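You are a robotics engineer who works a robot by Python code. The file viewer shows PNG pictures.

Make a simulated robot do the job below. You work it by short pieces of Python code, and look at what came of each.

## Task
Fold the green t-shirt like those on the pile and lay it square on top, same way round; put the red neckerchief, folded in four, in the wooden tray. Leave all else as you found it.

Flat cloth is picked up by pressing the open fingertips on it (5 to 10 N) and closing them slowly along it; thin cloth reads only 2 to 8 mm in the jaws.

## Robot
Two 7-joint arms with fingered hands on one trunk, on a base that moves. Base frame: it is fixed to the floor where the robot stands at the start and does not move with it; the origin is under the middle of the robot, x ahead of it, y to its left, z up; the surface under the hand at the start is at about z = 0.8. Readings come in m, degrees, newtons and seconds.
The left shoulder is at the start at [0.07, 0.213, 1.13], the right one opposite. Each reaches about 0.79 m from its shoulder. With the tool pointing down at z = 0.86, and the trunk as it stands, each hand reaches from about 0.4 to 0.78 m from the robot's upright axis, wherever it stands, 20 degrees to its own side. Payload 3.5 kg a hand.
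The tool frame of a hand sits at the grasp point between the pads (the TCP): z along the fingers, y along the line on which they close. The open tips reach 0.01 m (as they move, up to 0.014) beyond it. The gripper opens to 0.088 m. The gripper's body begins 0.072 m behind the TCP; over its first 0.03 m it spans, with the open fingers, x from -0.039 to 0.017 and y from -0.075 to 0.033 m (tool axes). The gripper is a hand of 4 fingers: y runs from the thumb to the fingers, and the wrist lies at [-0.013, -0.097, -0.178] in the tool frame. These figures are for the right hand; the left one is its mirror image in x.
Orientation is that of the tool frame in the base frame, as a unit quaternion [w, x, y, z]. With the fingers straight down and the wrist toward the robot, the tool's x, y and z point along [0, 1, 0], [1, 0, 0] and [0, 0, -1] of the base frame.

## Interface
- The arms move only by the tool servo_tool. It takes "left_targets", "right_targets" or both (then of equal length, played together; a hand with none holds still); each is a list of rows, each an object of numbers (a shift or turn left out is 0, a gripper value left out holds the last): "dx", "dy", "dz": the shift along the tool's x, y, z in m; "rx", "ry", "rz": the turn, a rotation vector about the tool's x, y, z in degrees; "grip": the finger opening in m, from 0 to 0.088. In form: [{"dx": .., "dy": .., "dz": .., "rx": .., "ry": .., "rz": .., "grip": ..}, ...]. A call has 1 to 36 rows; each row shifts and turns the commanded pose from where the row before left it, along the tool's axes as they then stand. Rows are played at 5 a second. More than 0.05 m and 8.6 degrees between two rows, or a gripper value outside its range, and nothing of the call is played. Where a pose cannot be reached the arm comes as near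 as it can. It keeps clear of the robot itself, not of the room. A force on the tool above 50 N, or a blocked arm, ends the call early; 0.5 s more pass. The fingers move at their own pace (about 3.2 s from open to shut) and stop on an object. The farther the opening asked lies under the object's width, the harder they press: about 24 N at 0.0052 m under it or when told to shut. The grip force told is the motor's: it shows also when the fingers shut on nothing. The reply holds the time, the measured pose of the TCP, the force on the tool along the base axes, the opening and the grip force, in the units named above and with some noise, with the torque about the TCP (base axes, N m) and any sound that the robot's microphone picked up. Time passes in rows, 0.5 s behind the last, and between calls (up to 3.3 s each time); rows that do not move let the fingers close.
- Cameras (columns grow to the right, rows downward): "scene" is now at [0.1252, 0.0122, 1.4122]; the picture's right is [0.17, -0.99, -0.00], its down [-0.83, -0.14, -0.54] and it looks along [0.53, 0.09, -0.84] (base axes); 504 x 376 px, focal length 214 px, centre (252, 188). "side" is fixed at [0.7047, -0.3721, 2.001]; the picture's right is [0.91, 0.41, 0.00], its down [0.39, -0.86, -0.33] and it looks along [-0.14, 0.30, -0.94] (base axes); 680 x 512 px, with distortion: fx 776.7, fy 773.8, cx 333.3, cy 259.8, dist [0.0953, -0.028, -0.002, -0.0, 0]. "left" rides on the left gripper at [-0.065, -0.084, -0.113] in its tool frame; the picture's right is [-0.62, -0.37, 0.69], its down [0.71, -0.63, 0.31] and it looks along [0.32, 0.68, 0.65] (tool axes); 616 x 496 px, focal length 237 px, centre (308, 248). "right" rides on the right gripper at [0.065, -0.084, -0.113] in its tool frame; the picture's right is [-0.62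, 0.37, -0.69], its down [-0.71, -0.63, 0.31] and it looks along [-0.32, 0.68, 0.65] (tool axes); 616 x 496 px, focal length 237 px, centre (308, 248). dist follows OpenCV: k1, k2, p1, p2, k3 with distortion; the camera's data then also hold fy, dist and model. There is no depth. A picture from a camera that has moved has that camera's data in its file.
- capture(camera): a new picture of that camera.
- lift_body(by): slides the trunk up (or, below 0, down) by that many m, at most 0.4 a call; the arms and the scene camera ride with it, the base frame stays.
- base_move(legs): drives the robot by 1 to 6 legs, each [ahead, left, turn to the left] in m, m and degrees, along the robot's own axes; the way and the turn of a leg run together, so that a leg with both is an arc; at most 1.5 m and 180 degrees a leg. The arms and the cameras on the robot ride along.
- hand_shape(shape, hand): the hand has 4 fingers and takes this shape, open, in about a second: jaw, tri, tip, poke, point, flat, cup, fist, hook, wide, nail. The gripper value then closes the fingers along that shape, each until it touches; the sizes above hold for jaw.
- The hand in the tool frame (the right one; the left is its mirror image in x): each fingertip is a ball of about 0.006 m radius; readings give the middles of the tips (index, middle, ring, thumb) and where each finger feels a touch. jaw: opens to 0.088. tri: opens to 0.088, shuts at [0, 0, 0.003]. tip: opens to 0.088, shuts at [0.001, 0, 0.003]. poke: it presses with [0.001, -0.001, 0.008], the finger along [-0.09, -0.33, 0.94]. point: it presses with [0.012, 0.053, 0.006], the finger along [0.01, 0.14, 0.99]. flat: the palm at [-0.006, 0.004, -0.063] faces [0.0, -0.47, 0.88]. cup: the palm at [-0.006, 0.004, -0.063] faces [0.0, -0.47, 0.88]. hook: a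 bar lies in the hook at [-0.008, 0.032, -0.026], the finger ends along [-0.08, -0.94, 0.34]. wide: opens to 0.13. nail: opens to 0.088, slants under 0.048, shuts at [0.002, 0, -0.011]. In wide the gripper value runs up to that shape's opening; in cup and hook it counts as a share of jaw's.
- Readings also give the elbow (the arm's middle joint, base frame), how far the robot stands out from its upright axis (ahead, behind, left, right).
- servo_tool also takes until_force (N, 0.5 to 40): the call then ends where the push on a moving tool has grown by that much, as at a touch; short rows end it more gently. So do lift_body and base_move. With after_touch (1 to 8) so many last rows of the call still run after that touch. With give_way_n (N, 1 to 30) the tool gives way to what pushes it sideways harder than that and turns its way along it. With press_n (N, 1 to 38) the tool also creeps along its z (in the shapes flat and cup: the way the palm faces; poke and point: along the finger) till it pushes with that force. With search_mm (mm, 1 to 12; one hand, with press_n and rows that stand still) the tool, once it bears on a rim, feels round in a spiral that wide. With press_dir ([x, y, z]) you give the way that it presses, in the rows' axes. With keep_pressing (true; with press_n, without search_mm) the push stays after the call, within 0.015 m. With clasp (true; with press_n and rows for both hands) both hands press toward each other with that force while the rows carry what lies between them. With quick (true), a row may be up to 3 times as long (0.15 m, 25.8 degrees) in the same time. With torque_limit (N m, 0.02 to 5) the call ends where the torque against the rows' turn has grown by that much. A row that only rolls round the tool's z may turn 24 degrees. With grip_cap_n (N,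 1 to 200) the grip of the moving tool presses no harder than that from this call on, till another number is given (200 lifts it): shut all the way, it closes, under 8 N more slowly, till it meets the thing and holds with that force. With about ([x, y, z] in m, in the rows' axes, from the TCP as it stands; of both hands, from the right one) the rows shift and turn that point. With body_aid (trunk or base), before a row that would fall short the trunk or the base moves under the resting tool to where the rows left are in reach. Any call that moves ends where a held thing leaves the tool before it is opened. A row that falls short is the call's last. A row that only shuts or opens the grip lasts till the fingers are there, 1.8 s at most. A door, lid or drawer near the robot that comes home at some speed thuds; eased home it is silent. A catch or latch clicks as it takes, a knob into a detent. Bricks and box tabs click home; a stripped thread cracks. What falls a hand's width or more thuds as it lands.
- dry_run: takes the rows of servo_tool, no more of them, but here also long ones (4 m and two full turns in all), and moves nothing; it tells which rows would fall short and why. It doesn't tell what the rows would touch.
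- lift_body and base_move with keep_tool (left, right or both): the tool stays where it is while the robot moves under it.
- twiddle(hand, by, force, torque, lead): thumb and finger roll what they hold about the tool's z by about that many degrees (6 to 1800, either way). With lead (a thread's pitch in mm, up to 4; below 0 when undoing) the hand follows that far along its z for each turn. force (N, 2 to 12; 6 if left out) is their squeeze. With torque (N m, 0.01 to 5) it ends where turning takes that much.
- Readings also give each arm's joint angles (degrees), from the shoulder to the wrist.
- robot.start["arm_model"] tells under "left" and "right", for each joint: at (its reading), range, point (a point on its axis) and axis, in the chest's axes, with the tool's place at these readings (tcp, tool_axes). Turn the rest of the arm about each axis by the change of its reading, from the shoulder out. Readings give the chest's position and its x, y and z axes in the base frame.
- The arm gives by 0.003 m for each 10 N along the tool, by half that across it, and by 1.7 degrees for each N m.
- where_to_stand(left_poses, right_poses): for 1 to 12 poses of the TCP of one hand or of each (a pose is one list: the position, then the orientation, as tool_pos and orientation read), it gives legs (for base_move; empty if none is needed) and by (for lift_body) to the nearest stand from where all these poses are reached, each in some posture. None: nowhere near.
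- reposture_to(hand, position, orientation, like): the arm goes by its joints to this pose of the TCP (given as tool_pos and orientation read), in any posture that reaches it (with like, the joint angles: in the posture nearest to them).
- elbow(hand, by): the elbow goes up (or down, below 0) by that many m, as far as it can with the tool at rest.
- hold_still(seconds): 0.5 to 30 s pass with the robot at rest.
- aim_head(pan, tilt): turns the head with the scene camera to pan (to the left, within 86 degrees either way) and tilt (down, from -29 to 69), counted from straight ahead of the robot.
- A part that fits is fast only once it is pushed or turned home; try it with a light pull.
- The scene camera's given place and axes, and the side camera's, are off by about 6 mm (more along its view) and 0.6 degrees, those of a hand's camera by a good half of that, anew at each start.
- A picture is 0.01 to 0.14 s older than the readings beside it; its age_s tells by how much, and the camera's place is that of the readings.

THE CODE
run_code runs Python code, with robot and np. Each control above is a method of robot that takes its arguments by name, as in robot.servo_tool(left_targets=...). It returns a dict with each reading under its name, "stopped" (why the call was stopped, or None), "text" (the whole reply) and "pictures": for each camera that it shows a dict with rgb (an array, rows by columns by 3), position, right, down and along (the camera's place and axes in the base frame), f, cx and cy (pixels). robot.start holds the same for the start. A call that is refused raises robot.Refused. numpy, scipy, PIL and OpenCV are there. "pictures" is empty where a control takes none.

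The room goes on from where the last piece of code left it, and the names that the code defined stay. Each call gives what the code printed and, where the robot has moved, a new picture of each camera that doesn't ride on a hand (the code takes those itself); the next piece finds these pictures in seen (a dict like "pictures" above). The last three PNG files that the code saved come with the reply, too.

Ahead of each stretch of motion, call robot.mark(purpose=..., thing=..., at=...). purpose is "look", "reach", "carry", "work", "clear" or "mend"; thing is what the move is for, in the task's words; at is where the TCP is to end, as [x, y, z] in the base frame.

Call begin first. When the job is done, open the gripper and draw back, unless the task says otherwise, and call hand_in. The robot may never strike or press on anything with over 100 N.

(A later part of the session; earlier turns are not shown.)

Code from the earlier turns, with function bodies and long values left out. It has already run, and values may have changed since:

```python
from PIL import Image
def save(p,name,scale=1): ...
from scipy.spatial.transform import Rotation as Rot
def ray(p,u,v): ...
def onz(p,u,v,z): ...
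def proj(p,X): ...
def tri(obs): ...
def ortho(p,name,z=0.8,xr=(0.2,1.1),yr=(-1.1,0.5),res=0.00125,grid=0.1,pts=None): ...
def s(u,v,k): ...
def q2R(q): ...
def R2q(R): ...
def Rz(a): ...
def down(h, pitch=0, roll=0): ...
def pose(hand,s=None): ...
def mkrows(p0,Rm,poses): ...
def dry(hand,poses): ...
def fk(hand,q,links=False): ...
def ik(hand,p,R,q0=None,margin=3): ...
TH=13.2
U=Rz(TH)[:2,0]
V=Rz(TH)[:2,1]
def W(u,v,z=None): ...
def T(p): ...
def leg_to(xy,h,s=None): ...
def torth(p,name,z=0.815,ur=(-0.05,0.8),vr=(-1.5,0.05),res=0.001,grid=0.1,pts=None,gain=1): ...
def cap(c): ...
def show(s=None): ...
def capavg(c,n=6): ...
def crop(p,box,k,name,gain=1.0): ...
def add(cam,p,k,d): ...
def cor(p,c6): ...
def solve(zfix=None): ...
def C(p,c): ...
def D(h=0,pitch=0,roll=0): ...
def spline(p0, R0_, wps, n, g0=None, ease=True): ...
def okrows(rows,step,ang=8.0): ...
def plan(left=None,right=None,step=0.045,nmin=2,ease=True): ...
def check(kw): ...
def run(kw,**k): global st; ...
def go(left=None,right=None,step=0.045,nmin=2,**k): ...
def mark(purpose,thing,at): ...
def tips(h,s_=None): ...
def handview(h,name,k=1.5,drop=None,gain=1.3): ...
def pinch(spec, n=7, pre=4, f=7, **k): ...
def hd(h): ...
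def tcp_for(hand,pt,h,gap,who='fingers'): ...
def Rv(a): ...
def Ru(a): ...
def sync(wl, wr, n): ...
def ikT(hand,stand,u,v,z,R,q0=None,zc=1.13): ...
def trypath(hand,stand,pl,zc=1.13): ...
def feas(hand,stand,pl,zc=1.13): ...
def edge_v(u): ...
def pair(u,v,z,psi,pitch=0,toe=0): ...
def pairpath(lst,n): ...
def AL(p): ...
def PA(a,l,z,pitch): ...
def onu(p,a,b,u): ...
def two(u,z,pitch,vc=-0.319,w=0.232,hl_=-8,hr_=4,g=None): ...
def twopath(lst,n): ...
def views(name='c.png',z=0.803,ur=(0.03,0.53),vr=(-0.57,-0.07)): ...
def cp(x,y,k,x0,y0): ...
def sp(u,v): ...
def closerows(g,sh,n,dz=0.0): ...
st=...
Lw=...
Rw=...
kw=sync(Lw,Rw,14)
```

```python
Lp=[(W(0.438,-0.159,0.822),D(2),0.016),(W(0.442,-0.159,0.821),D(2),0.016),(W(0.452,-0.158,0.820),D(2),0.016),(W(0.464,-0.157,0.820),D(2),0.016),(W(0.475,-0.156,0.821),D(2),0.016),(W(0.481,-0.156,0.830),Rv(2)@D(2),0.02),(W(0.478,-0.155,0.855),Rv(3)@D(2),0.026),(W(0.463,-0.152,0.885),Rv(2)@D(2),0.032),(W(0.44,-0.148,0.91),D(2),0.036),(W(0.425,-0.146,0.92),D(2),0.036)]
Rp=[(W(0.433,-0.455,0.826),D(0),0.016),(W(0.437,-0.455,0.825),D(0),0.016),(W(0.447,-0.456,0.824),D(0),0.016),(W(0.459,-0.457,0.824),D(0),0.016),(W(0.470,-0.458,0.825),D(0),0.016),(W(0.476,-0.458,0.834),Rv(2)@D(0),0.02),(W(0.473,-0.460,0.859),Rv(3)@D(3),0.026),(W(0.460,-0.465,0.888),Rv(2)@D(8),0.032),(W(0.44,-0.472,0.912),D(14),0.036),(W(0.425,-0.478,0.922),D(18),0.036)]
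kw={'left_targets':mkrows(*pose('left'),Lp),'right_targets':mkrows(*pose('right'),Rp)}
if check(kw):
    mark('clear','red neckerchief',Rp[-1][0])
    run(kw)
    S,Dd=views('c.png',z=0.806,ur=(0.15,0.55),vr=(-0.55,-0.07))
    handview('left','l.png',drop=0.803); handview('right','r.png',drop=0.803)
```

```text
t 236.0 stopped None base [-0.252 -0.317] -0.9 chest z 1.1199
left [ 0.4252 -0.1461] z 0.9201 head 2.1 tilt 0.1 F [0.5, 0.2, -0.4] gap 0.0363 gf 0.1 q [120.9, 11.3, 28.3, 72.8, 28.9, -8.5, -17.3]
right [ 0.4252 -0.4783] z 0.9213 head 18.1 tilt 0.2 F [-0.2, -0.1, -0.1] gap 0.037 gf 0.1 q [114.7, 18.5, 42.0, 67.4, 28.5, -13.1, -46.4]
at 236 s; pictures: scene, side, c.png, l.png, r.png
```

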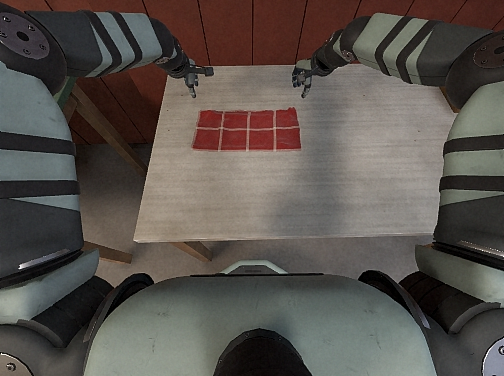

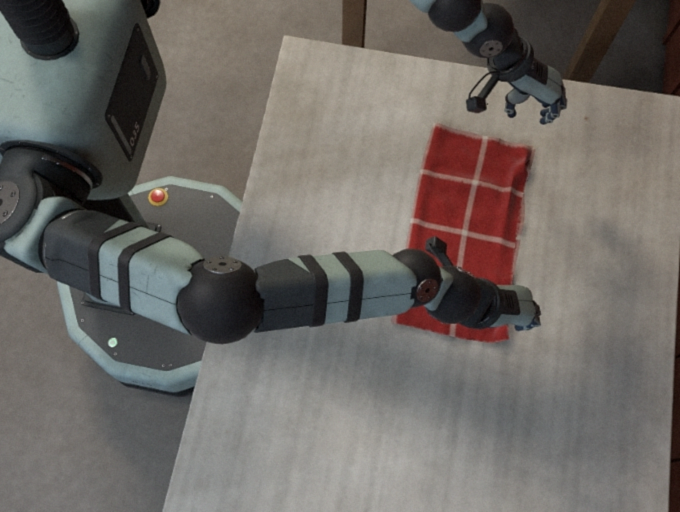

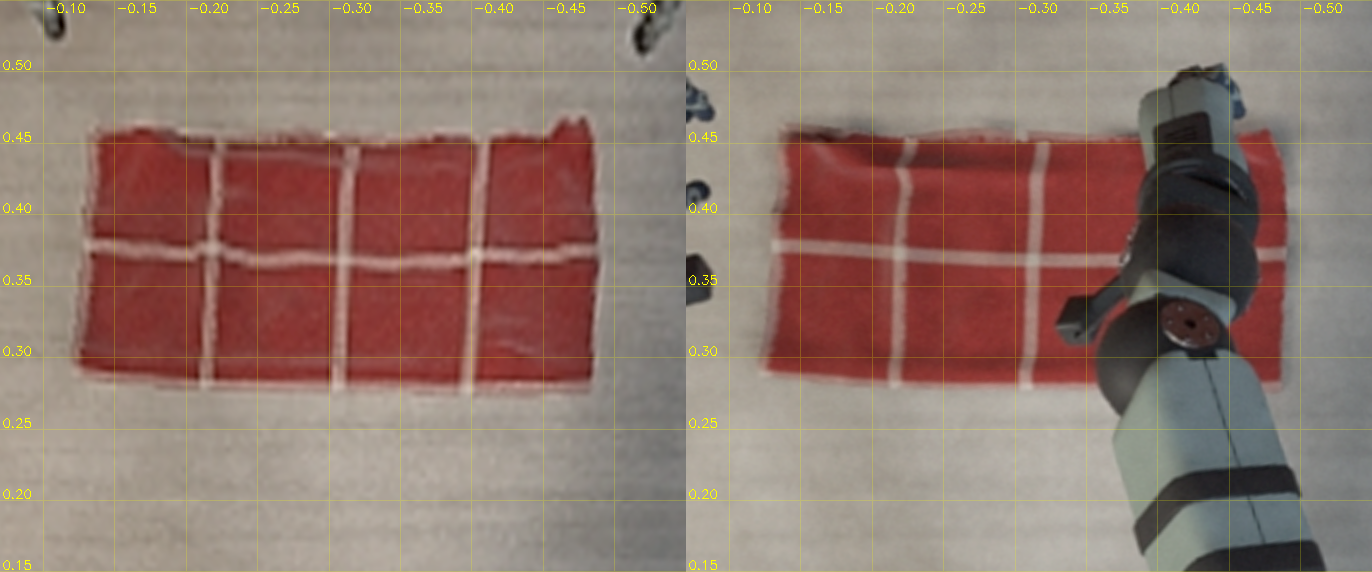

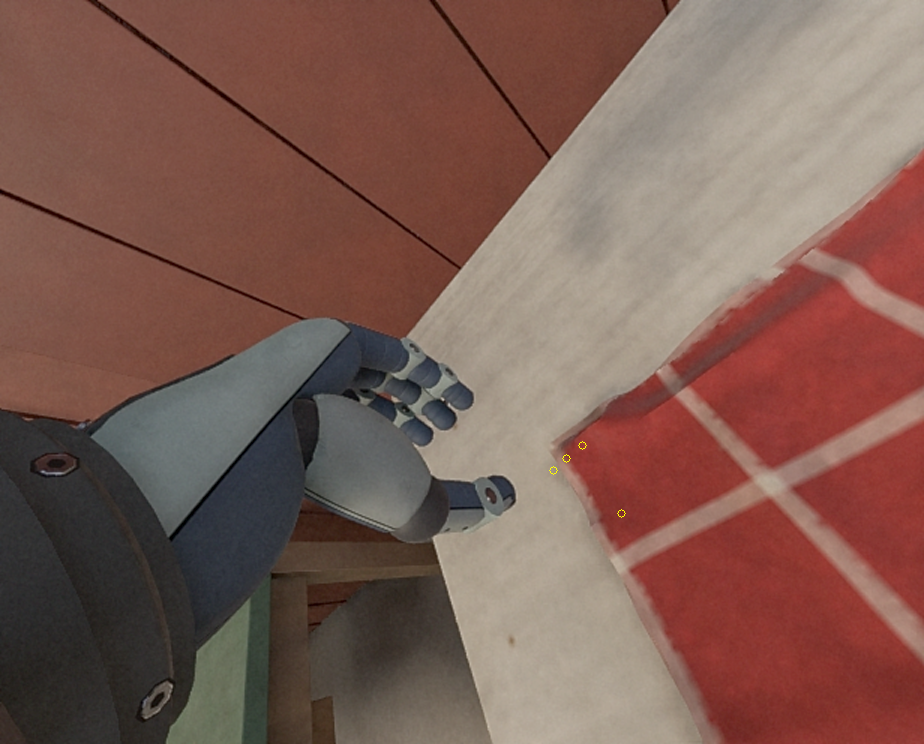

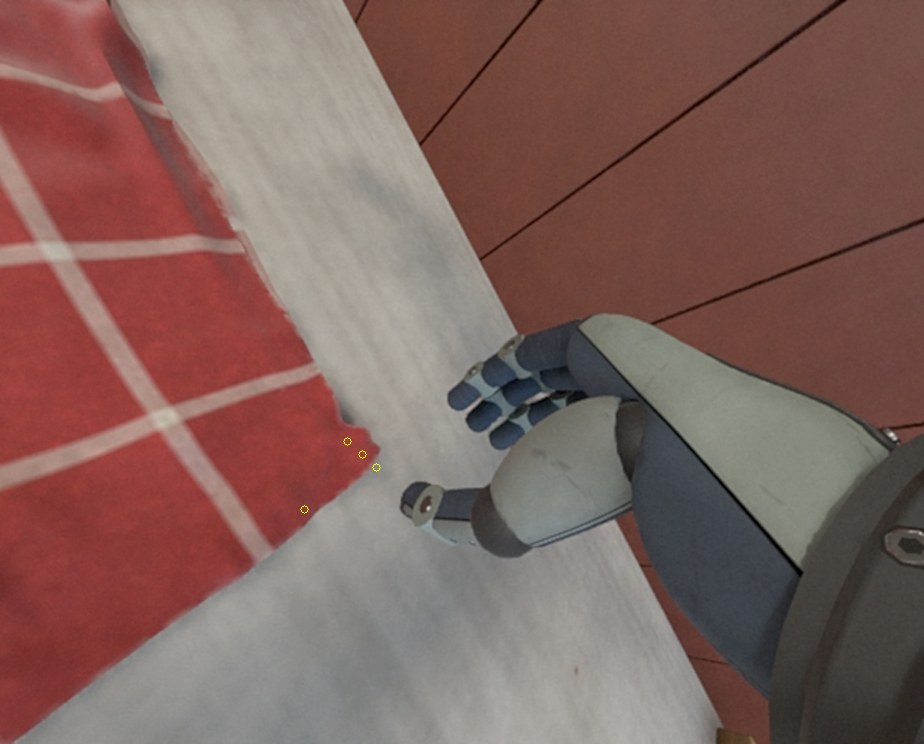

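```python
def emu(stand,Lp=None,Rp=None,verbose=True):
    x,y,h0=st['robot x, y, heading']; Q=Rz(h0-(TH+stand[2])); c0=np.array([x,y,0]); c1=W(stand[0],stand[1],0)
    kw={}
    for h,pl in (('left',Lp),('right',Rp)):
        if pl: kw[h+'_targets']=mkrows(*pose(h),[(c0+Q@(q[0]-c1),Q@q[1])+tuple(q[2:]) for q in pl])
    t=robot.dry_run(**kw)['text']
    return t
def same(v,z,toe=10,roll=6,uL=0.305,uR=0.435,psi=90,g=0.03):
    # both hands close along v, fingers on the +v side; left near, right far
    L=(W(uL,v,z),Rv(-roll*-1)@D(psi-toe) if False else Rot.from_rotvec(np.radians(roll)*np.r_[hd(psi),0][:3]*0).as_matrix()@D(psi-toe,0,0),g)
    return L
for r in (10,):
    R=D(0,0,r); print(np.round(R[:,2],3), 'V',V,'U',U)
    print(np.round((Rv(10)@D(0))[:,2],3), np.round((Ru(10)@D(0))[:,2],3))
```

```text
[-0.04   0.169 -0.985] V [-0.22835087  0.9735789 ] U [0.9735789  0.22835087]
[ 0.169  0.04  -0.985] [-0.04   0.169 -0.985]
at 236 s; pictures: none, as the robot has not moved
```

```python
def both(v,z,toe=10,roll=6,uL=0.305,uR=0.435,g=0.03,pitch=0,psi=90):
    return (W(uL,v,z),D(psi-toe,pitch,-roll),g),(W(uR,v,z),D(psi+toe,pitch,roll),g)
def test(stand,seq):
    ps=[both(*a) if not isinstance(a,dict) else both(**a) for a in seq]
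    return emu(stand,[p[0] for p in ps],[p[1] for p in ps])
seq=[(-0.15,0.90,15,6),(-0.15,0.812,15,6),(-0.22,0.91,15,6),(-0.31,0.975,15,6),(-0.39,0.91,15,6),(-0.465,0.828,15,6),(-0.42,0.88,15,6),(-0.325,0.815,15,6)]
for stand in [(-0.12,-0.55,45),(-0.12,-0.62,45),(-0.12,-0.68,45),(-0.12,-0.62,30),(-0.12,-0.55,30),(-0.12,-0.70,55)]:
    print(stand,test(stand,seq)[:900]); print()
```

```text
(-0.12, -0.55, 45) left hand would fall short: row 4, 5, 6, 7, 8 (row 4: the arm would meet the robot's body; short by 0.085 m and 0.0 degrees; another posture of the arm reaches the last pose; with body_aid the robot looks for a place from which the rows are in reach)
right hand would fall short: row 2 (row 2: the arm is stretched; short by 0.011 m and 0.0 degrees; another posture of the arm reaches the last pose; with body_aid the robot looks for a place from which the rows are in reach)
left fingertips at the last pose, as now bent (base frame): [[0.608, -0.037, 0.814], [0.598, -0.026, 0.812], [0.589, -0.016, 0.814], [0.568, -0.064, 0.814]]
right fingertips at the last pose, as now bent (base frame): [[0.698, -0.095, 0.813], [0.711, -0.099, 0.812], [0.724, -0.103, 0.813], [0.688, -0.143, 0.814]]

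(-0.12, -0.62, 45) left hand would fall short: row 5, 6, 7, 8 (row 5: the arm would meet the robot's body; short by 0.102 m and 0.0 degrees; another posture of the arm reaches the last pose; with body_aid the robot looks for a place from which the rows are in reach)
right hand would fall short: row 1, 2, 3 (row 1: the arm is stretched; short by 0.034 m and 13.0 degrees; another posture of the arm reaches the last pose; with body_aid the robot looks for a place from which the rows are in reach)
left fingertips at the last pose, as now bent (base frame): [[0.645, 0.022, 0.814], [0.636, 0.033, 0.812], [0.626, 0.043, 0.814], [0.606, -0.005, 0.814]]
right fingertips at the last pose, as now bent (base frame): [[0.735, -0.036, 0.813], [0.749, -0.04, 0.811], [0.762, -0.044, 0.813], [0.725, -0.084, 0.813]]

(-0.12, -0.68, 45) left hand would fall short: row 5, 6, 7 (row 5: the arm would meet the robot's body; short by 0.023 m and 0.0 degrees; another posture of the arm reaches the last pose; with body_aid the robot looks for a place from which the rows are in reach)
right hand would fall short: row 1, 2, 3, 4 (row 1: the arm is stretched; short by 0.082 m and 21.0 degrees; another posture of the arm reaches the last pose; with body_aid the robot looks for a place from which the rows are in reach)
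left fingertips at the last pose, as now bent (base frame): [[0.678, 0.073, 0.813], [0.668, 0.083, 0.812], [0.659, 0.094, 0.813], [0.638, 0.045, 0.814]]
right fingertips at the last pose, as now bent (base frame): [[0.768, 0.015, 0.813], [0.781, 0.011, 0.811], [0.795, 0.006, 0.813], [0.758, -0.033, 0.813]]

(-0.12, -0.62, 30) left hand would fall short: row 6, 7 (row 6: the arm would meet the robot's body; short by 0.083 m and 0.0 degrees; another posture of the arm reaches the last pose; with body_aid the robot looks for a place from which the rows are in reach)
right hand would fall short: row 1, 2, 3, 4 (row 1: the arm is stretched; short by 0.135 m and 27.0 degrees; another posture of the arm reaches the last pose; with body_aid the robot looks for a place from which the rows are in reach)
left fingertips at the last pose, as now bent (base frame): [[0.619, 0.161, 0.813], [0.607, 0.168, 0.812], [0.595, 0.176, 0.813], [0.588, 0.124, 0.814]]
right fingertips at the last pose, as now bent (base frame): [[0.721, 0.128, 0.813], [0.735, 0.127, 0.812], [0.749, 0.127, 0.813], [0.723, 0.079, 0.814]]

(-0.12, -0.55, 30) left hand would fall short: row 5, 6, 7, 8 (row 5: the arm would meet the robot's body; short by 0.079 m and 0.0 degrees; another posture of the arm reaches the last pose; with body_aid the robot looks for a place from which the rows are in reach)
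right hand would fall short: row 1, 2, 3 (row 1: the arm is stretched; short by 0.067 m and 17.0 degrees; another posture of the arm reaches the last pose; with body_aid the robot looks for a place from which the rows are in reach)
left fingertips at the last pose, as now bent (base frame): [[0.598, 0.094, 0.813], [0.586, 0.102, 0.812], [0.574, 0.109, 0.813], [0.567, 0.057, 0.814]]
right fingertips at the last pose, as now bent (base frame): [[0.7, 0.061, 0.813], [0.713, 0.061, 0.812], [0.728, 0.06, 0.813], [0.702, 0.012, 0.814]]

(-0.12, -0.7, 55) left hand would fall short: row 4, 5, 6, 7, 8 (row 4: the arm would meet the robot's body; short by 0.008 m and 0.0 degrees; the last pose is in reach with the trunk moved by -0.1 m; with body_aid the robot looks for a place from which the rows are in reach)
right hand would fall short: row 1, 2, 3 (row 1: the arm is stretched; short by 0.043 m and 15.0 degrees; another posture of the arm reaches the last pose; with body_aid the robot looks for a place from which the rows are in reach)
left fingertips at the last pose, as now bent (base frame): [[0.697, -0.013, 0.814], [0.689, -0.001, 0.812], [0.682, 0.011, 0.814], [0.653, -0.033, 0.814]]
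right fingertips at the last pose, as now bent (base frame): [[0.775, -0.086, 0.813], [0.788, -0.092, 0.811], [0.8, -0.099, 0.813], [0.757, -0.131, 0.813]]
at 236 s; pictures: scene, side
```

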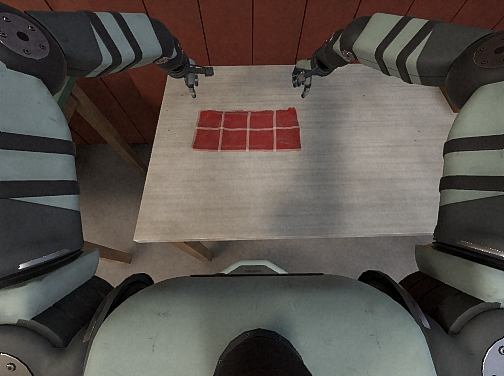

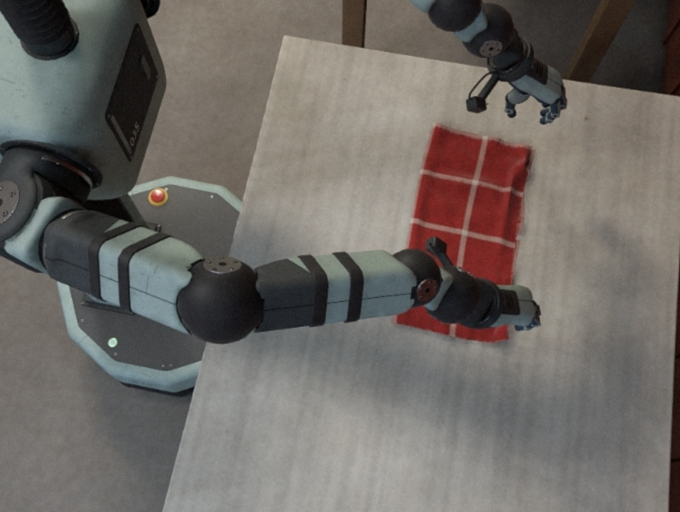

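```python
import re
def short(t): 
    x=[l for l in t.split('\n') if 'fall short' in l]
    return 'OK' if not x else ' | '.join(re.sub(r'; (another|with body|the last).*','',l).replace('hand would fall short','') for l in x)
stand=(-0.135,-0.53,55)
for toe,roll in [(15,6),(10,6),(5,6),(0,6),(5,12),(0,12),(0,18),(-5,18),(-10,25),(-5,25)]:
    print(toe,roll,short(test(stand,[(-0.2,0.90,20,10),(-0.2,0.85,toe,roll,0.303,0.435)])))
for stand in [(-0.135,-0.50,50),(-0.135,-0.53,50),(-0.135,-0.53,55),(-0.135,-0.56,55),(-0.135,-0.56,60),(-0.135,-0.60,60),(-0.135,-0.60,65),(-0.135,-0.55,45)]:
    print(stand,short(test(stand,[(-0.15,0.90,15,6),(-0.15,0.812,12,6),(-0.185,0.88,12,8),(-0.24,0.945,10,10),(-0.29,0.89,8,12),(-0.325,0.828,5,12)])))
```

```text
15 6 left : row 1, 2 (row 1: joint 2, 5 at its end (1 is at the shoulder); short by 0.006 m and 0.0 degrees; no clear posture reaches the last pose from here; it does with the base 0.1 m ahead and 0.0 to the left; it does with the tool turned by [-13.0, -8.0, 0.0] degrees about the base axes
10 6 left : row 1, 2 (row 1: joint 2, 5 at its end (1 is at the shoulder); short by 0.006 m and 0.0 degrees; no clear posture reaches the last pose from here; it does with the base -0.071 m ahead and -0.071 to the left; it does with the tool turned by [-12.0, -9.0, 0.0] degrees about the base axes
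5 6 left : row 1, 2 (row 1: joint 2, 5 at its end (1 is at the shoulder); short by 0.006 m and 0.0 degrees; no clear posture reaches the last pose from here; it does with the base -0.071 m ahead and -0.071 to the left; it does with the tool turned by [-15.0, 1.0, -1.0] degrees about the base axes
0 6 left : row 1, 2 (row 1: joint 2, 5 at its end (1 is at the shoulder); short by 0.006 m and 0.0 degrees; no clear posture reaches the last pose from here; it does with the base 0.0 m ahead and -0.1 to the left and the trunk moved by 0.15; it does with the tool turned by [1.0, -30.0, 2.0] degrees about the base axes
5 12 left : row 1, 2 (row 1: joint 2, 5 at its end (1 is at the shoulder); short by 0.006 m and 0.0 degrees; no clear posture reaches the last pose from here; it does with the base 0.1 m ahead and 0.0 to the left; it does with the tool turned by [-11.0, -10.0, 0.0] degrees about the base axes
0 12 left : row 1, 2 (row 1: joint 2, 5 at its end (1 is at the shoulder); short by 0.006 m and 0.0 degrees; no clear posture reaches the last pose from here; it does with the base -0.071 m ahead and -0.071 to the left; it does with the tool turned by [-10.0, -11.0, 0.0] degrees about the base axes
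0 18 left : row 1, 2 (row 1: joint 2, 5 at its end (1 is at the shoulder); short by 0.006 m and 0.0 degrees; no clear posture reaches the last pose from here; it does with the base 0.1 m ahead and 0.0 to the left; it does with the tool turned by [-10.0, 10.0, -5.0] degrees about the base axes
-5 18 left : row 1, 2 (row 1: joint 2, 5 at its end (1 is at the shoulder); short by 0.006 m and 0.0 degrees; no clear posture reaches the last pose from here; it does with the base -0.071 m ahead and -0.071 to the left; it does with the tool turned by [2.0, -15.0, 3.0] degrees about the base axes
-10 25 left : row 1, 2 (row 1: joint 2, 5 at its end (1 is at the shoulder); short by 0.006 m and 0.0 degrees
-5 25 left : row 1, 2 (row 1: joint 2, 5 at its end (1 is at the shoulder); short by 0.006 m and 0.0 degrees
(-0.135, -0.5, 50) left : row 1, 2, 4, 5, 6 (row 1: the arm would meet the robot's body; short by 0.011 m and 1.0 degrees; no clear posture reaches the last pose from here; it does with the base 0.0 m ahead and -0.1 to the left and the trunk moved by 0.15; it does with the tool turned by [-20.0, -22.0, 0.0] degrees about the base axes
(-0.135, -0.53, 50) left : row 3, 4, 5, 6 (row 3: joint 2, 5 at its end (1 is at the shoulder); short by 0.011 m and 0.0 degrees; no clear posture reaches the last pose from here; it does with the base -0.071 m ahead and -0.071 to the left; it does with the tool turned by [-20.0, -22.0, 0.0] degrees about the base axes
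(-0.135, -0.53, 55) left : row 1, 2, 3, 4, 5, 6 (row 1: joint 2, 5 at its end (1 is at the shoulder); short by 0.02 m and 1.0 degrees; no clear posture reaches the last pose from here; it does with the base 0.0 m ahead and -0.1 to the left; it does with the tool turned by [-22.0, -20.0, 0.0] degrees about the base axes
(-0.135, -0.56, 55) left : row 1, 3, 4, 5, 6 (row 1: the arm would meet the robot's body; short by 0.004 m and 0.0 degrees; no clear posture reaches the last pose from here; it does with the base 0.0 m ahead and -0.1 to the left; it does with the tool turned by [-22.0, -20.0, 0.0] degrees about the base axes
(-0.135, -0.56, 60) left : row 1, 2, 3, 4, 5, 6 (row 1: the arm would meet the robot's body; short by 0.041 m and 1.0 degrees; no clear posture reaches the last pose from here; it does with the base 0.0 m ahead and -0.1 to the left; it does with the tool turned by [-24.0, -18.0, 0.0] degrees about the base axes
(-0.135, -0.6, 60) left : row 1, 2, 3, 4, 5, 6 (row 1: the arm would meet the robot's body; short by 0.028 m and 1.0 degrees; no clear posture reaches the last pose from here; it does with the base 0.0 m ahead and -0.1 to the left; it does with the tool turned by [-24.0, -18.0, 0.0] degrees about the base axes
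(-0.135, -0.6, 65) left : row 1, 2, 3, 4, 5, 6 (row 1: the arm would meet the robot's body; short by 0.069 m and 1.0 degrees; no clear posture reaches the last pose from here; it does with the base 0.0 m ahead and -0.1 to the left; it does with the tool turned by [-25.0, -16.0, 0.0] degrees about the base axes
(-0.135, -0.55, 45) left : row 4, 5, 6 (row 4: the arm would meet the robot's body; short by 0.021 m and 1.0 degrees | right : row 2 (row 2: the arm is stretched; short by 0.067 m and 2.0 degrees
at 236 s; pictures: scene, side
```

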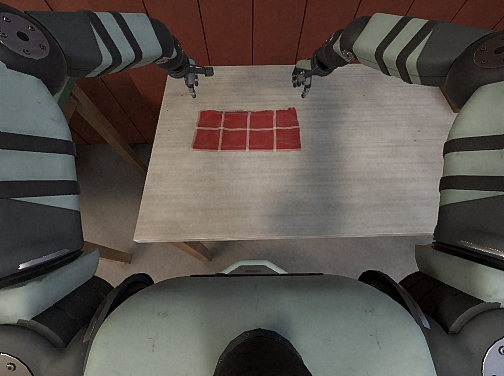

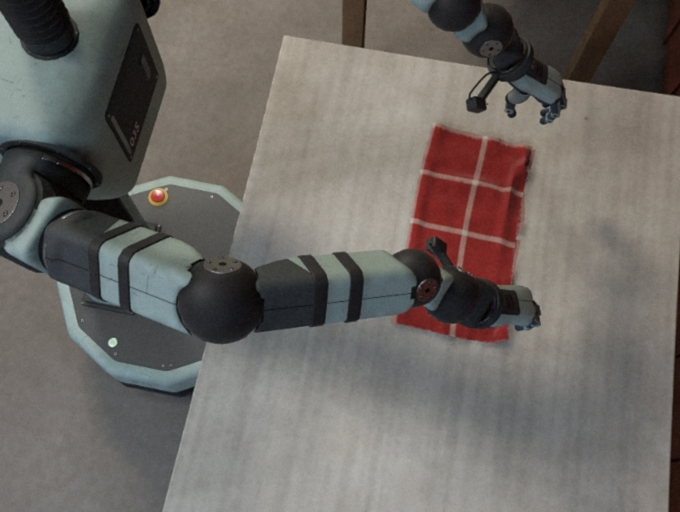

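```python
def opp(v,z,hL,hR,uL=0.305,uR=0.435,g=0.036,pL=0,pR=0):
    return (W(uL,v,z),D(hL,pL),g),(W(uR,v,z),D(hR,pR),g)
def test2(stand,seq):
    ps=[opp(*a) for a in seq]
    return emu(stand,[p[0] for p in ps],[p[1] for p in ps])
def short(t): 
    x=[l for l in t.split('\n') if 'fall short' in l]
    return 'OK' if not x else ' | '.join(re.sub(r'; (another|with body|the last|no clear).*','',l).replace('hand would fall short','').replace(' (1 is at the shoulder)','') for l in x)
seq=[(-0.145,0.88,-75,80),(-0.145,0.812,-75,80),(-0.19,0.88,-78,82),(-0.24,0.935,-82,85),(-0.31,0.97,-88,90),(-0.38,0.925,-93,94),(-0.43,0.875,-97,97),(-0.465,0.828,-100,100)]
for stand in [(-0.135,-0.39,15),(-0.135,-0.39,5),(-0.135,-0.36,0),(-0.135,-0.42,15),(-0.135,-0.45,20),(-0.135,-0.45,25),(-0.135,-0.42,25),(-0.135,-0.36,10),(-0.17,-0.36,10),(-0.17,-0.40,10)]:
    print(stand,short(test2(stand,seq)))
```

```text
(-0.135, -0.39, 15) OK
(-0.135, -0.39, 5) right : row 1, 2 (row 1: joint 2 at its end; short by 0.015 m and 2.0 degrees
(-0.135, -0.36, 0) right : row 1, 2, 3 (row 1: joint 2 at its end; short by 0.024 m and 4.0 degrees
(-0.135, -0.42, 15) OK
(-0.135, -0.45, 20) OK
(-0.135, -0.45, 25) OK
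(-0.135, -0.42, 25) OK
(-0.135, -0.36, 10) OK
(-0.17, -0.36, 10) right : row 2 (row 2: the arm is stretched; short by 0.02 m and 0.0 degrees
(-0.17, -0.4, 10) right : row 1, 2, 3 (row 1: joint 2 at its end; short by 0.028 m and 5.0 degrees
at 236 s; pictures: scene, side
```

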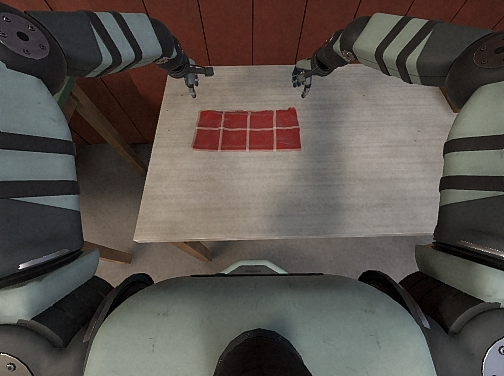

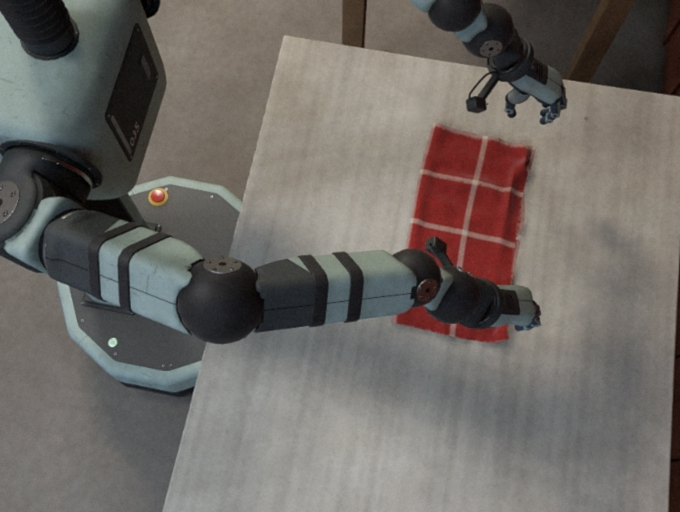

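```python
def side2(vL,vR,u,z,toe=12,roll=6,pitch=0,g=0.045):
    return (W(u,vL,z),D(-toe,pitch,-roll),g),(W(u,vR,z),D(toe,pitch,roll),g)
seq=[(-0.145,0.88,-75,80),(-0.14,0.81,-75,80),(-0.19,0.88,-78,82),(-0.24,0.935,-82,85),(-0.31,0.97,-88,90),(-0.38,0.925,-93,94),(-0.43,0.875,-97,97),(-0.465,0.828,-100,100),(-0.505,0.828,-100,100),(-0.50,0.87,-90,90)]
for stand in [(-0.135,-0.42,17),(-0.145,-0.42,17),(-0.135,-0.44,17),(-0.135,-0.44,20),(-0.145,-0.44,20),(-0.135,-0.46,20),(-0.135,-0.46,23),(-0.135,-0.48,25),(-0.145,-0.46,25)]:
    ps=[opp(*a) for a in seq]
    ps+=[((W(0.29,-0.40,0.89),D(-50,0,-3),0.04),(W(0.37,-0.53,0.89),D(50,0,3),0.04)),side2(-0.335,-0.465,0.29,0.87),side2(-0.335,-0.465,0.29,0.815,pitch=6)]
    print(stand,short(emu(stand,[p[0] for p in ps],[p[1] for p in ps])))
S=C(capavg('scene',4),'scene'); Dd=C(capavg('side',4),'side'); Lc=C(capavg('left',3),'left')
ims=[torth(p,None,z=0.806,ur=(0.26,0.48),vr=(-0.24,-0.09),res=0.0003,grid=0.02,gain=1.3) for p in (S,Dd,Lc)]
Image.fromarray(np.hstack(ims)).save('c.png')
```

```text
(-0.135, -0.42, 17) right : row 12 (row 12: joint 4 at its end; short by 0.006 m and 2.0 degrees
(-0.145, -0.42, 17) OK
(-0.135, -0.44, 17) OK
(-0.135, -0.44, 20) right : row 12, 13 (row 12: joint 4 at its end; short by 0.012 m and 4.0 degrees
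(-0.145, -0.44, 20) OK
(-0.135, -0.46, 20) right : row 2 (row 2: the arm is stretched; short by 0.009 m and 0.0 degrees
(-0.135, -0.46, 23) right : row 12, 13 (row 12: joint 4 at its end; short by 0.02 m and 7.0 degrees
(-0.135, -0.48, 25) right : row 12 (row 12: joint 4 at its end; short by 0.017 m and 6.0 degrees
(-0.145, -0.46, 25) left : row 9 (row 9: joint 2 at its end; short by 0.007 m and 0.0 degrees | right : row 12, 13 (row 12: joint 4 at its end; short by 0.016 m and 6.0 degrees
at 236 s; pictures: scene, side, c.png
```

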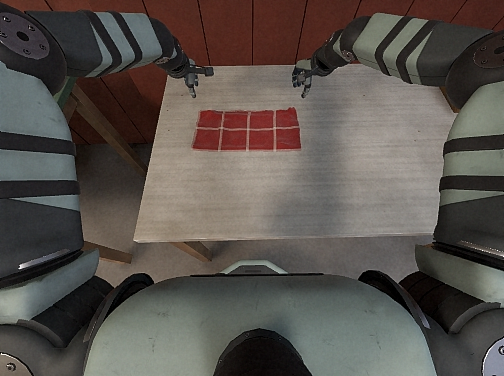

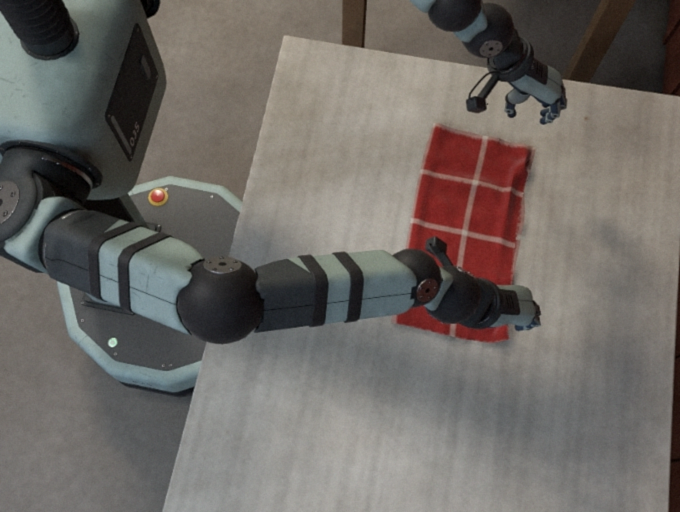

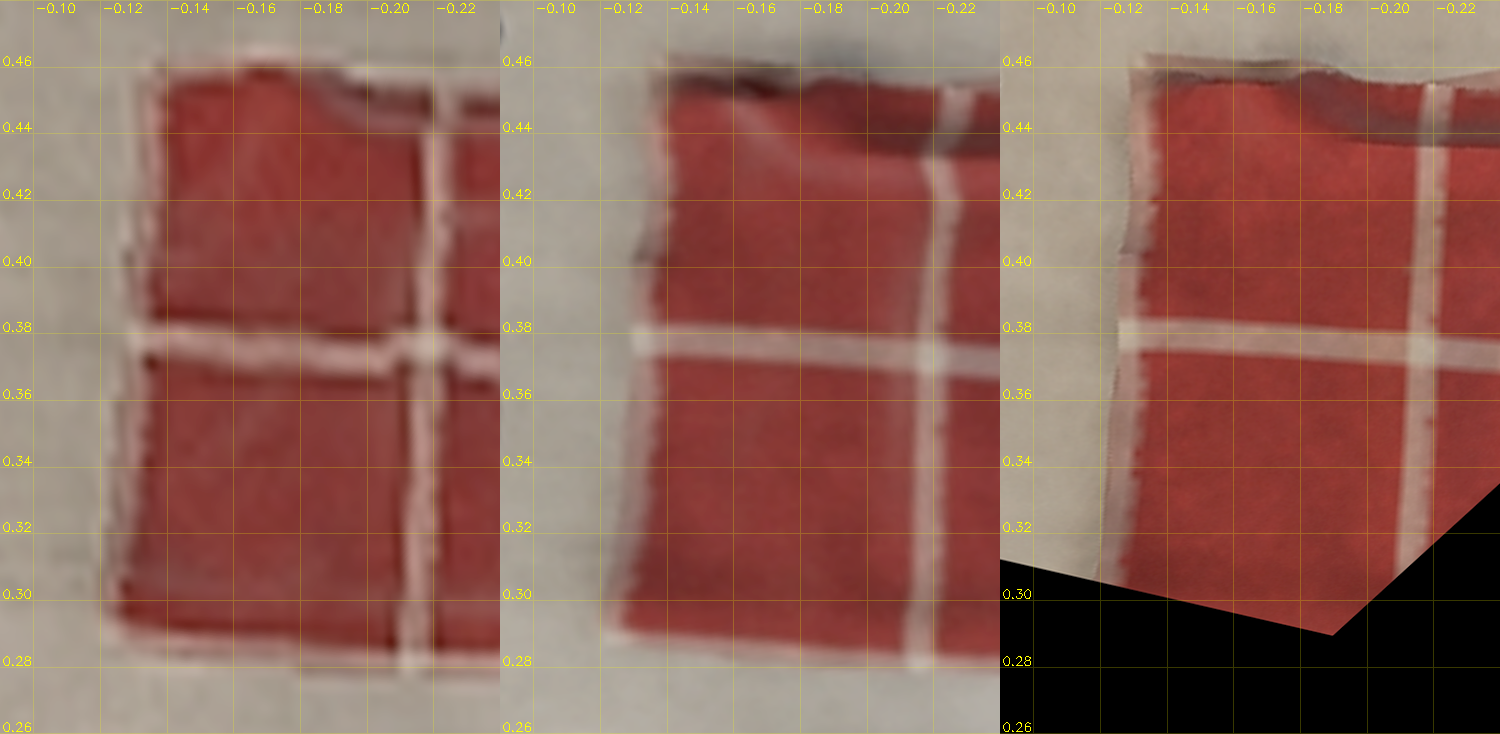

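```python
G=0.036
hL,hR=-80,80
tL=tcp_for('left',(0.299,-0.112),hL,G,'thumb'); tR=tcp_for('right',(0.442,-0.123),hR,G,'fingers')
print(tL,tR)
mark('reach','red neckerchief',W(tR[0],tR[1],0.84))
st=robot.base_move(legs=[leg_to(W(-0.143,-0.43,0)[:2],TH+18)]); show()
Lw=[(W(0.36,-0.085,0.905),D(-35,2),G),(W(tL[0]+0.004,tL[1]+0.004,0.865),D(hL+5,4),G),(W(tL[0],tL[1],0.832),D(hL,4),G)]
Rw=[(W(0.495,-0.245,0.912),D(56,-1),G),(W(tR[0]+0.003,tR[1]-0.01,0.868),D(hR-2,-3),G),(W(tR[0],tR[1],0.836),D(hR,-3),G)]
kw=sync(Lw,Rw,18); print(check(kw))
```

```text
[ 0.30316756 -0.13563539] [ 0.43487802 -0.14611444]
t 238.0 stopped None base [-0.143 -0.437] 18.0 chest z 1.1196
left [ 0.4436 -0.0584] z 0.9195 head 20.6 tilt 0.2 F [0.1, -0.5, -0.5] gap 0.0363 gf 0.0 q [120.9, 11.5, 28.3, 72.8, 28.8, -8.7, -17.3]
right [ 0.5504 -0.3732] z 0.9209 head 36.7 tilt 0.2 F [-0.6, 0.3, -0.3] gap 0.037 gf 0.1 q [114.6, 18.5, 42.1, 67.1, 28.5, -13.6, -46.4]
True
at 238 s; pictures: scene, side
```

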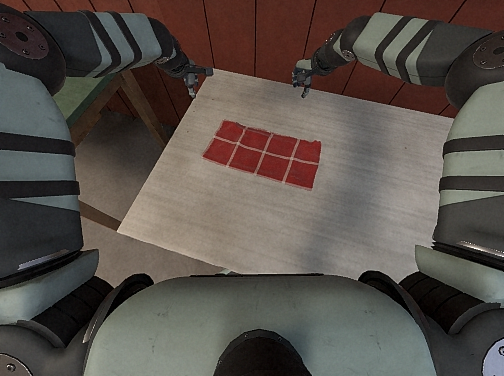

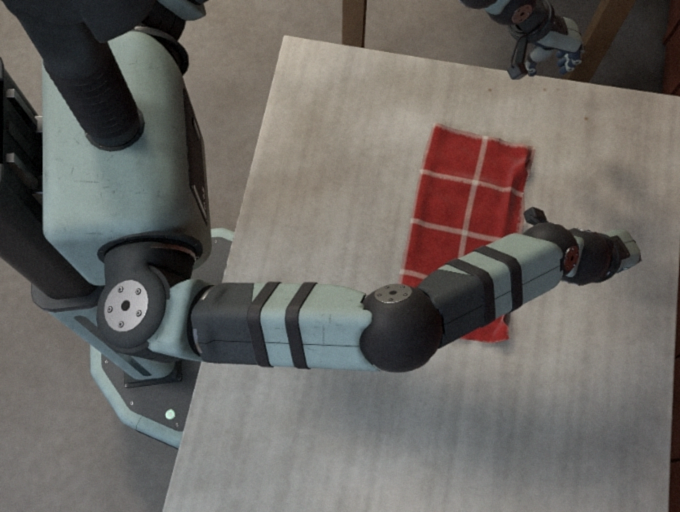

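```python
show()
kw=sync(Lw,Rw,18)
if check(kw):
    mark('reach','red neckerchief',Rw[-1][0])
    run(kw)
    Lc=handview('left','l.png',drop=0.805); Rc=handview('right','r.png',drop=0.805)
    S=C(capavg('scene',3),'scene')
    pts=[T(t) for h in ('left','right') for t in tips(h)]
    ims=[torth(p,None,z=0.805,ur=(0.26,0.49),vr=(-0.24,-0.08),res=0.00032,grid=0.02,gain=1.3,pts=pts) for p in (S,Lc,Rc)]
    Image.fromarray(np.hstack(ims)).save('c.png'); print(np.round(pts,3))
```

```text
t 238.0 stopped None base [-0.143 -0.437] 18.0 chest z 1.1196
left [ 0.4436 -0.0584] z 0.9195 head 20.6 tilt 0.2 F [0.1, -0.5, -0.5] gap 0.0363 gf 0.0 q [120.9, 11.5, 28.3, 72.8, 28.8, -8.7, -17.3]
right [ 0.5504 -0.3732] z 0.9209 head 36.7 tilt 0.2 F [-0.6, 0.3, -0.3] gap 0.037 gf 0.1 q [114.6, 18.5, 42.1, 67.1, 28.5, -13.6, -46.4]
t 242.9 stopped None base [-0.143 -0.437] 18.0 chest z 1.1194
left [ 0.3039 -0.1355] z 0.8326 head -79.7 tilt 4.0 F [-0.1, 0.2, -0.7] gap 0.0363 gf 0.1 q [113.2, 22.2, 15.2, 80.0, -22.9, -45.7, -94.4]
right [ 0.4362 -0.1431] z 0.8355 head 79.7 tilt 3.2 F [0.2, 0.1, -0.3] gap 0.037 gf 0.1 q [85.6, -20.9, 27.1, 11.7, 5.6, -49.2, -54.4]
[[ 0.303 -0.16 ]
 [ 0.318 -0.158]
 [ 0.331 -0.155]
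 [ 0.301 -0.111]
 [ 0.435 -0.119]
 [ 0.45  -0.121]
 [ 0.464 -0.124]
 [ 0.432 -0.167]]
at 243 s; pictures: scene, side, l.png, r.png, c.png
```

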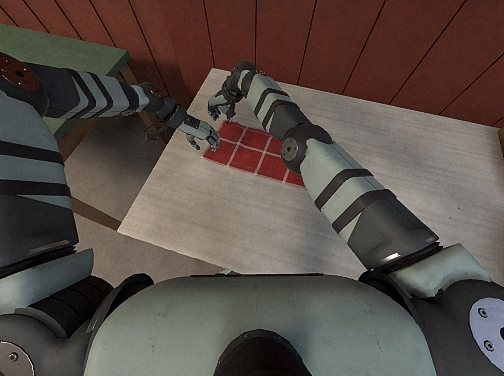

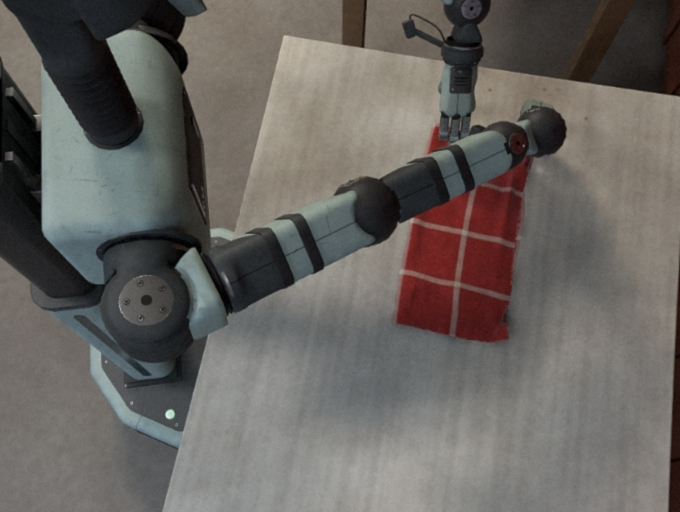

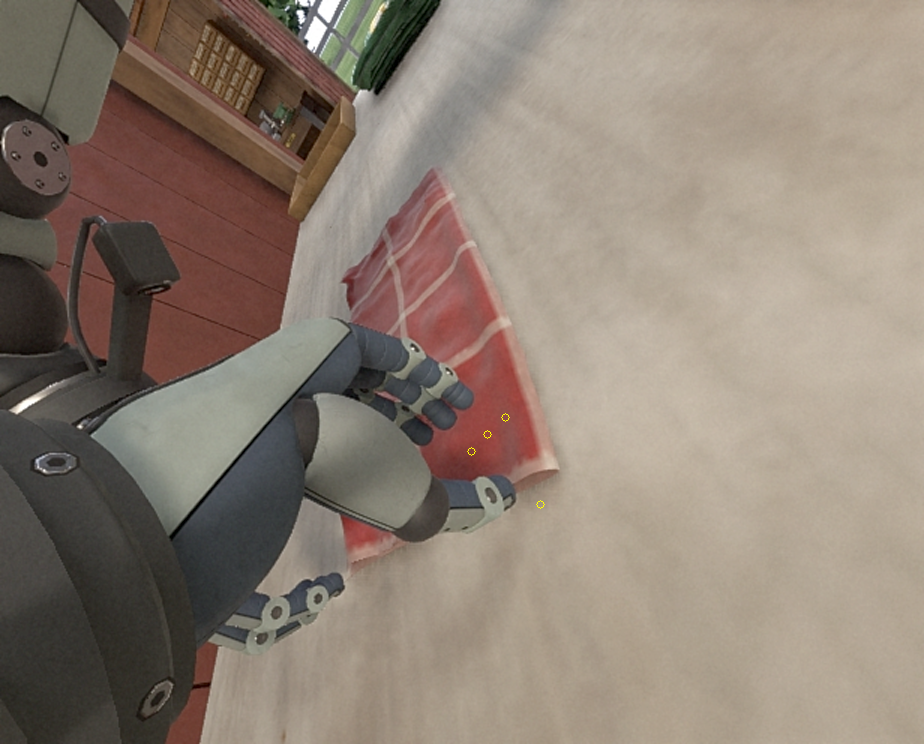

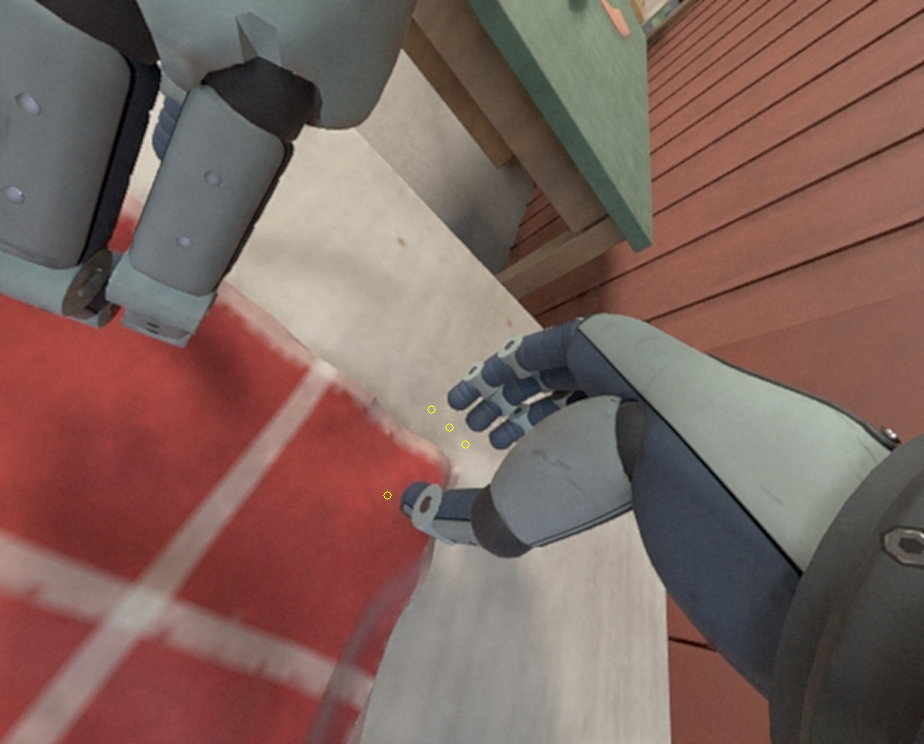

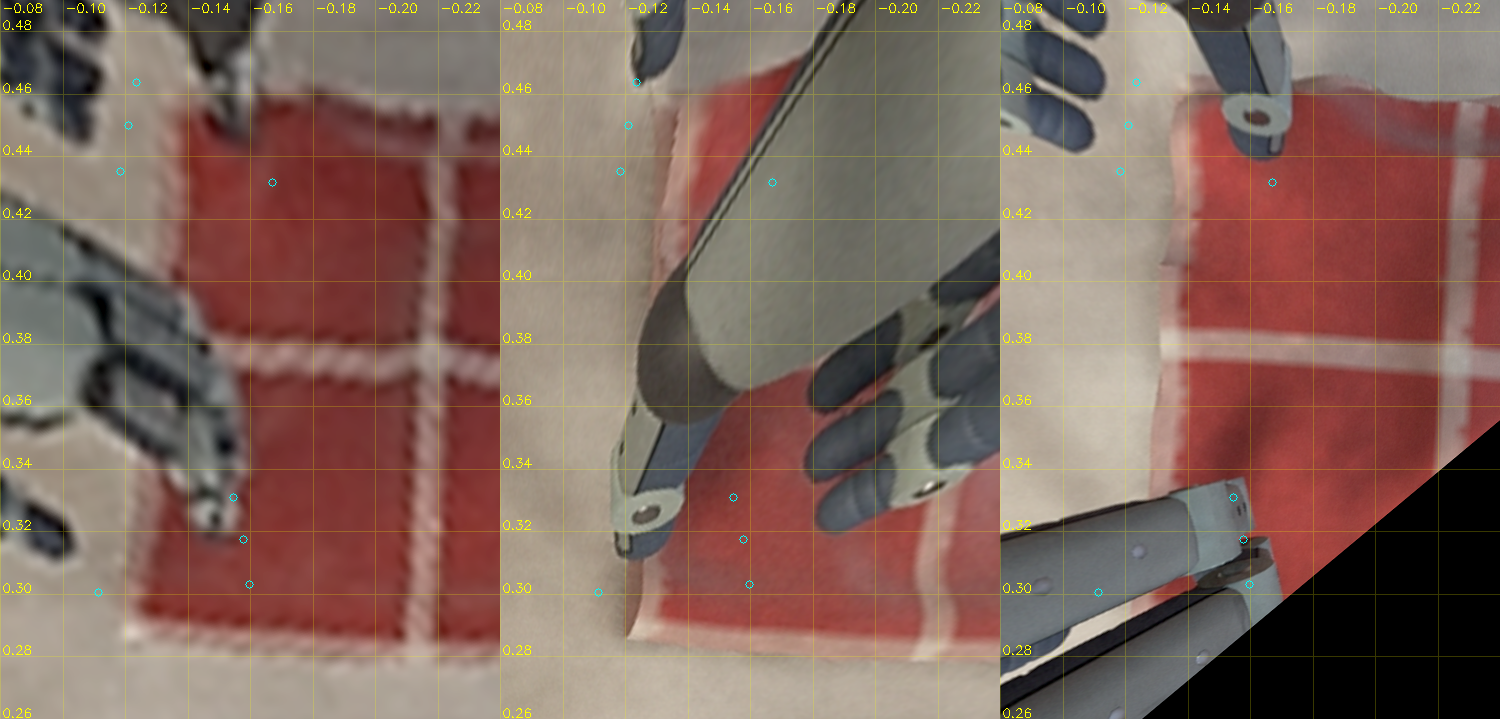

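```python
Lw=[(W(0.3035,-0.1385,0.8125),D(hL,4),G)]
Rw=[(W(0.432,-0.1515,0.8165),D(hR,-3),G)]
deep=plan([(Lw[0][0]-[0,0,0.008],Lw[0][1])],[(Rw[0][0]-[0,0,0.008],Rw[0][1])])
kw=sync(Lw,Rw,4)
if check(deep) and check(kw):
    mark('reach','red neckerchief',Rw[-1][0])
    run(kw)
    mark('work','red neckerchief',W(0.430,-0.167,0.813))
    pinch({'left':(G,-0.85),'right':(G,0.9)},n=8,pre=5,f=4.5,grip_cap_n=12)
    print(st['text'][-1500:])
    Lc=handview('left','l.png'); Rc=handview('right','r.png')
```

```text
t 244.4 stopped None base [-0.143 -0.437] 18.0 chest z 1.1206
left [ 0.3032 -0.138 ] z 0.812 head -80.2 tilt 4.1 F [-0.4, 0.1, -0.4] gap 0.0363 gf 0.1 q [110.0, 21.4, 15.1, 78.6, -23.6, -44.2, -95.8]
right [ 0.4314 -0.1517] z 0.8162 head 80.5 tilt 2.9 F [-0.2, 0.1, -0.1] gap 0.037 gf 0.0 q [90.1, -16.8, 26.7, 26.5, 0.9, -40.4, -52.1]
t 247.9 stopped None base [-0.143 -0.437] 18.0 chest z 1.1207
left [ 0.3069 -0.155 ] z 0.8088 head -80.4 tilt 4.1 F [-0.8, -0.4, 4.6] gap 0.0 gf 11.5 q [109.3, 19.7, 16.0, 78.9, -23.3, -42.4, -94.9]
right [ 0.4285 -0.1691] z 0.8109 head 80.4 tilt 2.8 F [0.2, 1.1, 5.1] gap 0.0063 gf 11.8 q [94.5, -13.0, 27.3, 38.1, -0.5, -34.2, -52.3]
time: 247.9
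left_tool_pos: [0.6142, 0.2772, 0.8088]
left_orientation: [0.034, 0.98, 0.198, 0.01]
left_ft_force: [-0.8, -0.4, 4.6]
left_mean force: [-0.52, 0.26, 5.93]
left_torque: [0.02, -0.03, 0.0]
left_finger_gap: 0.0
left_grasp_force: 11.5
left_shape: jaw
left_fingertips: [[-0.0059, 0.002, 0.0031], [0.0086, 0.0019, 0.0046], [0.0224, -0.0012, 0.0013], [-0.0002, -0.008, 0.0037]]
left_joint angles: [109.3, 19.7, 16.0, 78.9, -23.3, -42.4, -94.9]
left_elbow: [0.3788, 0.3401, 1.187]
right_tool_pos: [0.7358, 0.2912, 0.8109]
right_orientation: [0.001, -0.031, 0.999, -0.024]
right_ft_force: [0.2, 1.1, 5.1]
right_mean force: [-0.06, 0.88, 4.53]
right_torque: [0.11, 0.07, 0.0]
right_finger_gap: 0.0063
right_grasp_force: 11.8
right_shape: jaw
right_fingertips: [[0.0053, 0.0071, 0.0017], [-0.0086, 0.0056, 0.0001], [-0.0227, 0.0047, 0.0003], [0.0008, 0.0017, -0.0002]]
right_joint angles: [94.5, -13.0, 27.3, 38.1, -0.5, -34.2, -52.3]
right_elbow: [0.615, -0.0291, 1.1171]
left joints allow a turn about the tool's z of: [110.0, -170.0]
right joints allow a turn about the tool's z of: [60.0, -10.0]
trunk travel left (down, up): [-0.683, 0.157]
robot x, y, heading: [0.2403, -0.1005, 31.2]
stands out: [0.67, 0.26, 0.37, 0.28]
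chest position: [0.2437, -0.0961, 1.1207]
chest axes: [[0.8567, 0.5158, -0.0028], [-0.5158, 0.8567, -0.0007], [0.0021, 0.002, 1.0]]
head pan, tilt: [0.0, 63.9]
at 248 s; pictures: scene, side, l.png, r.png
```

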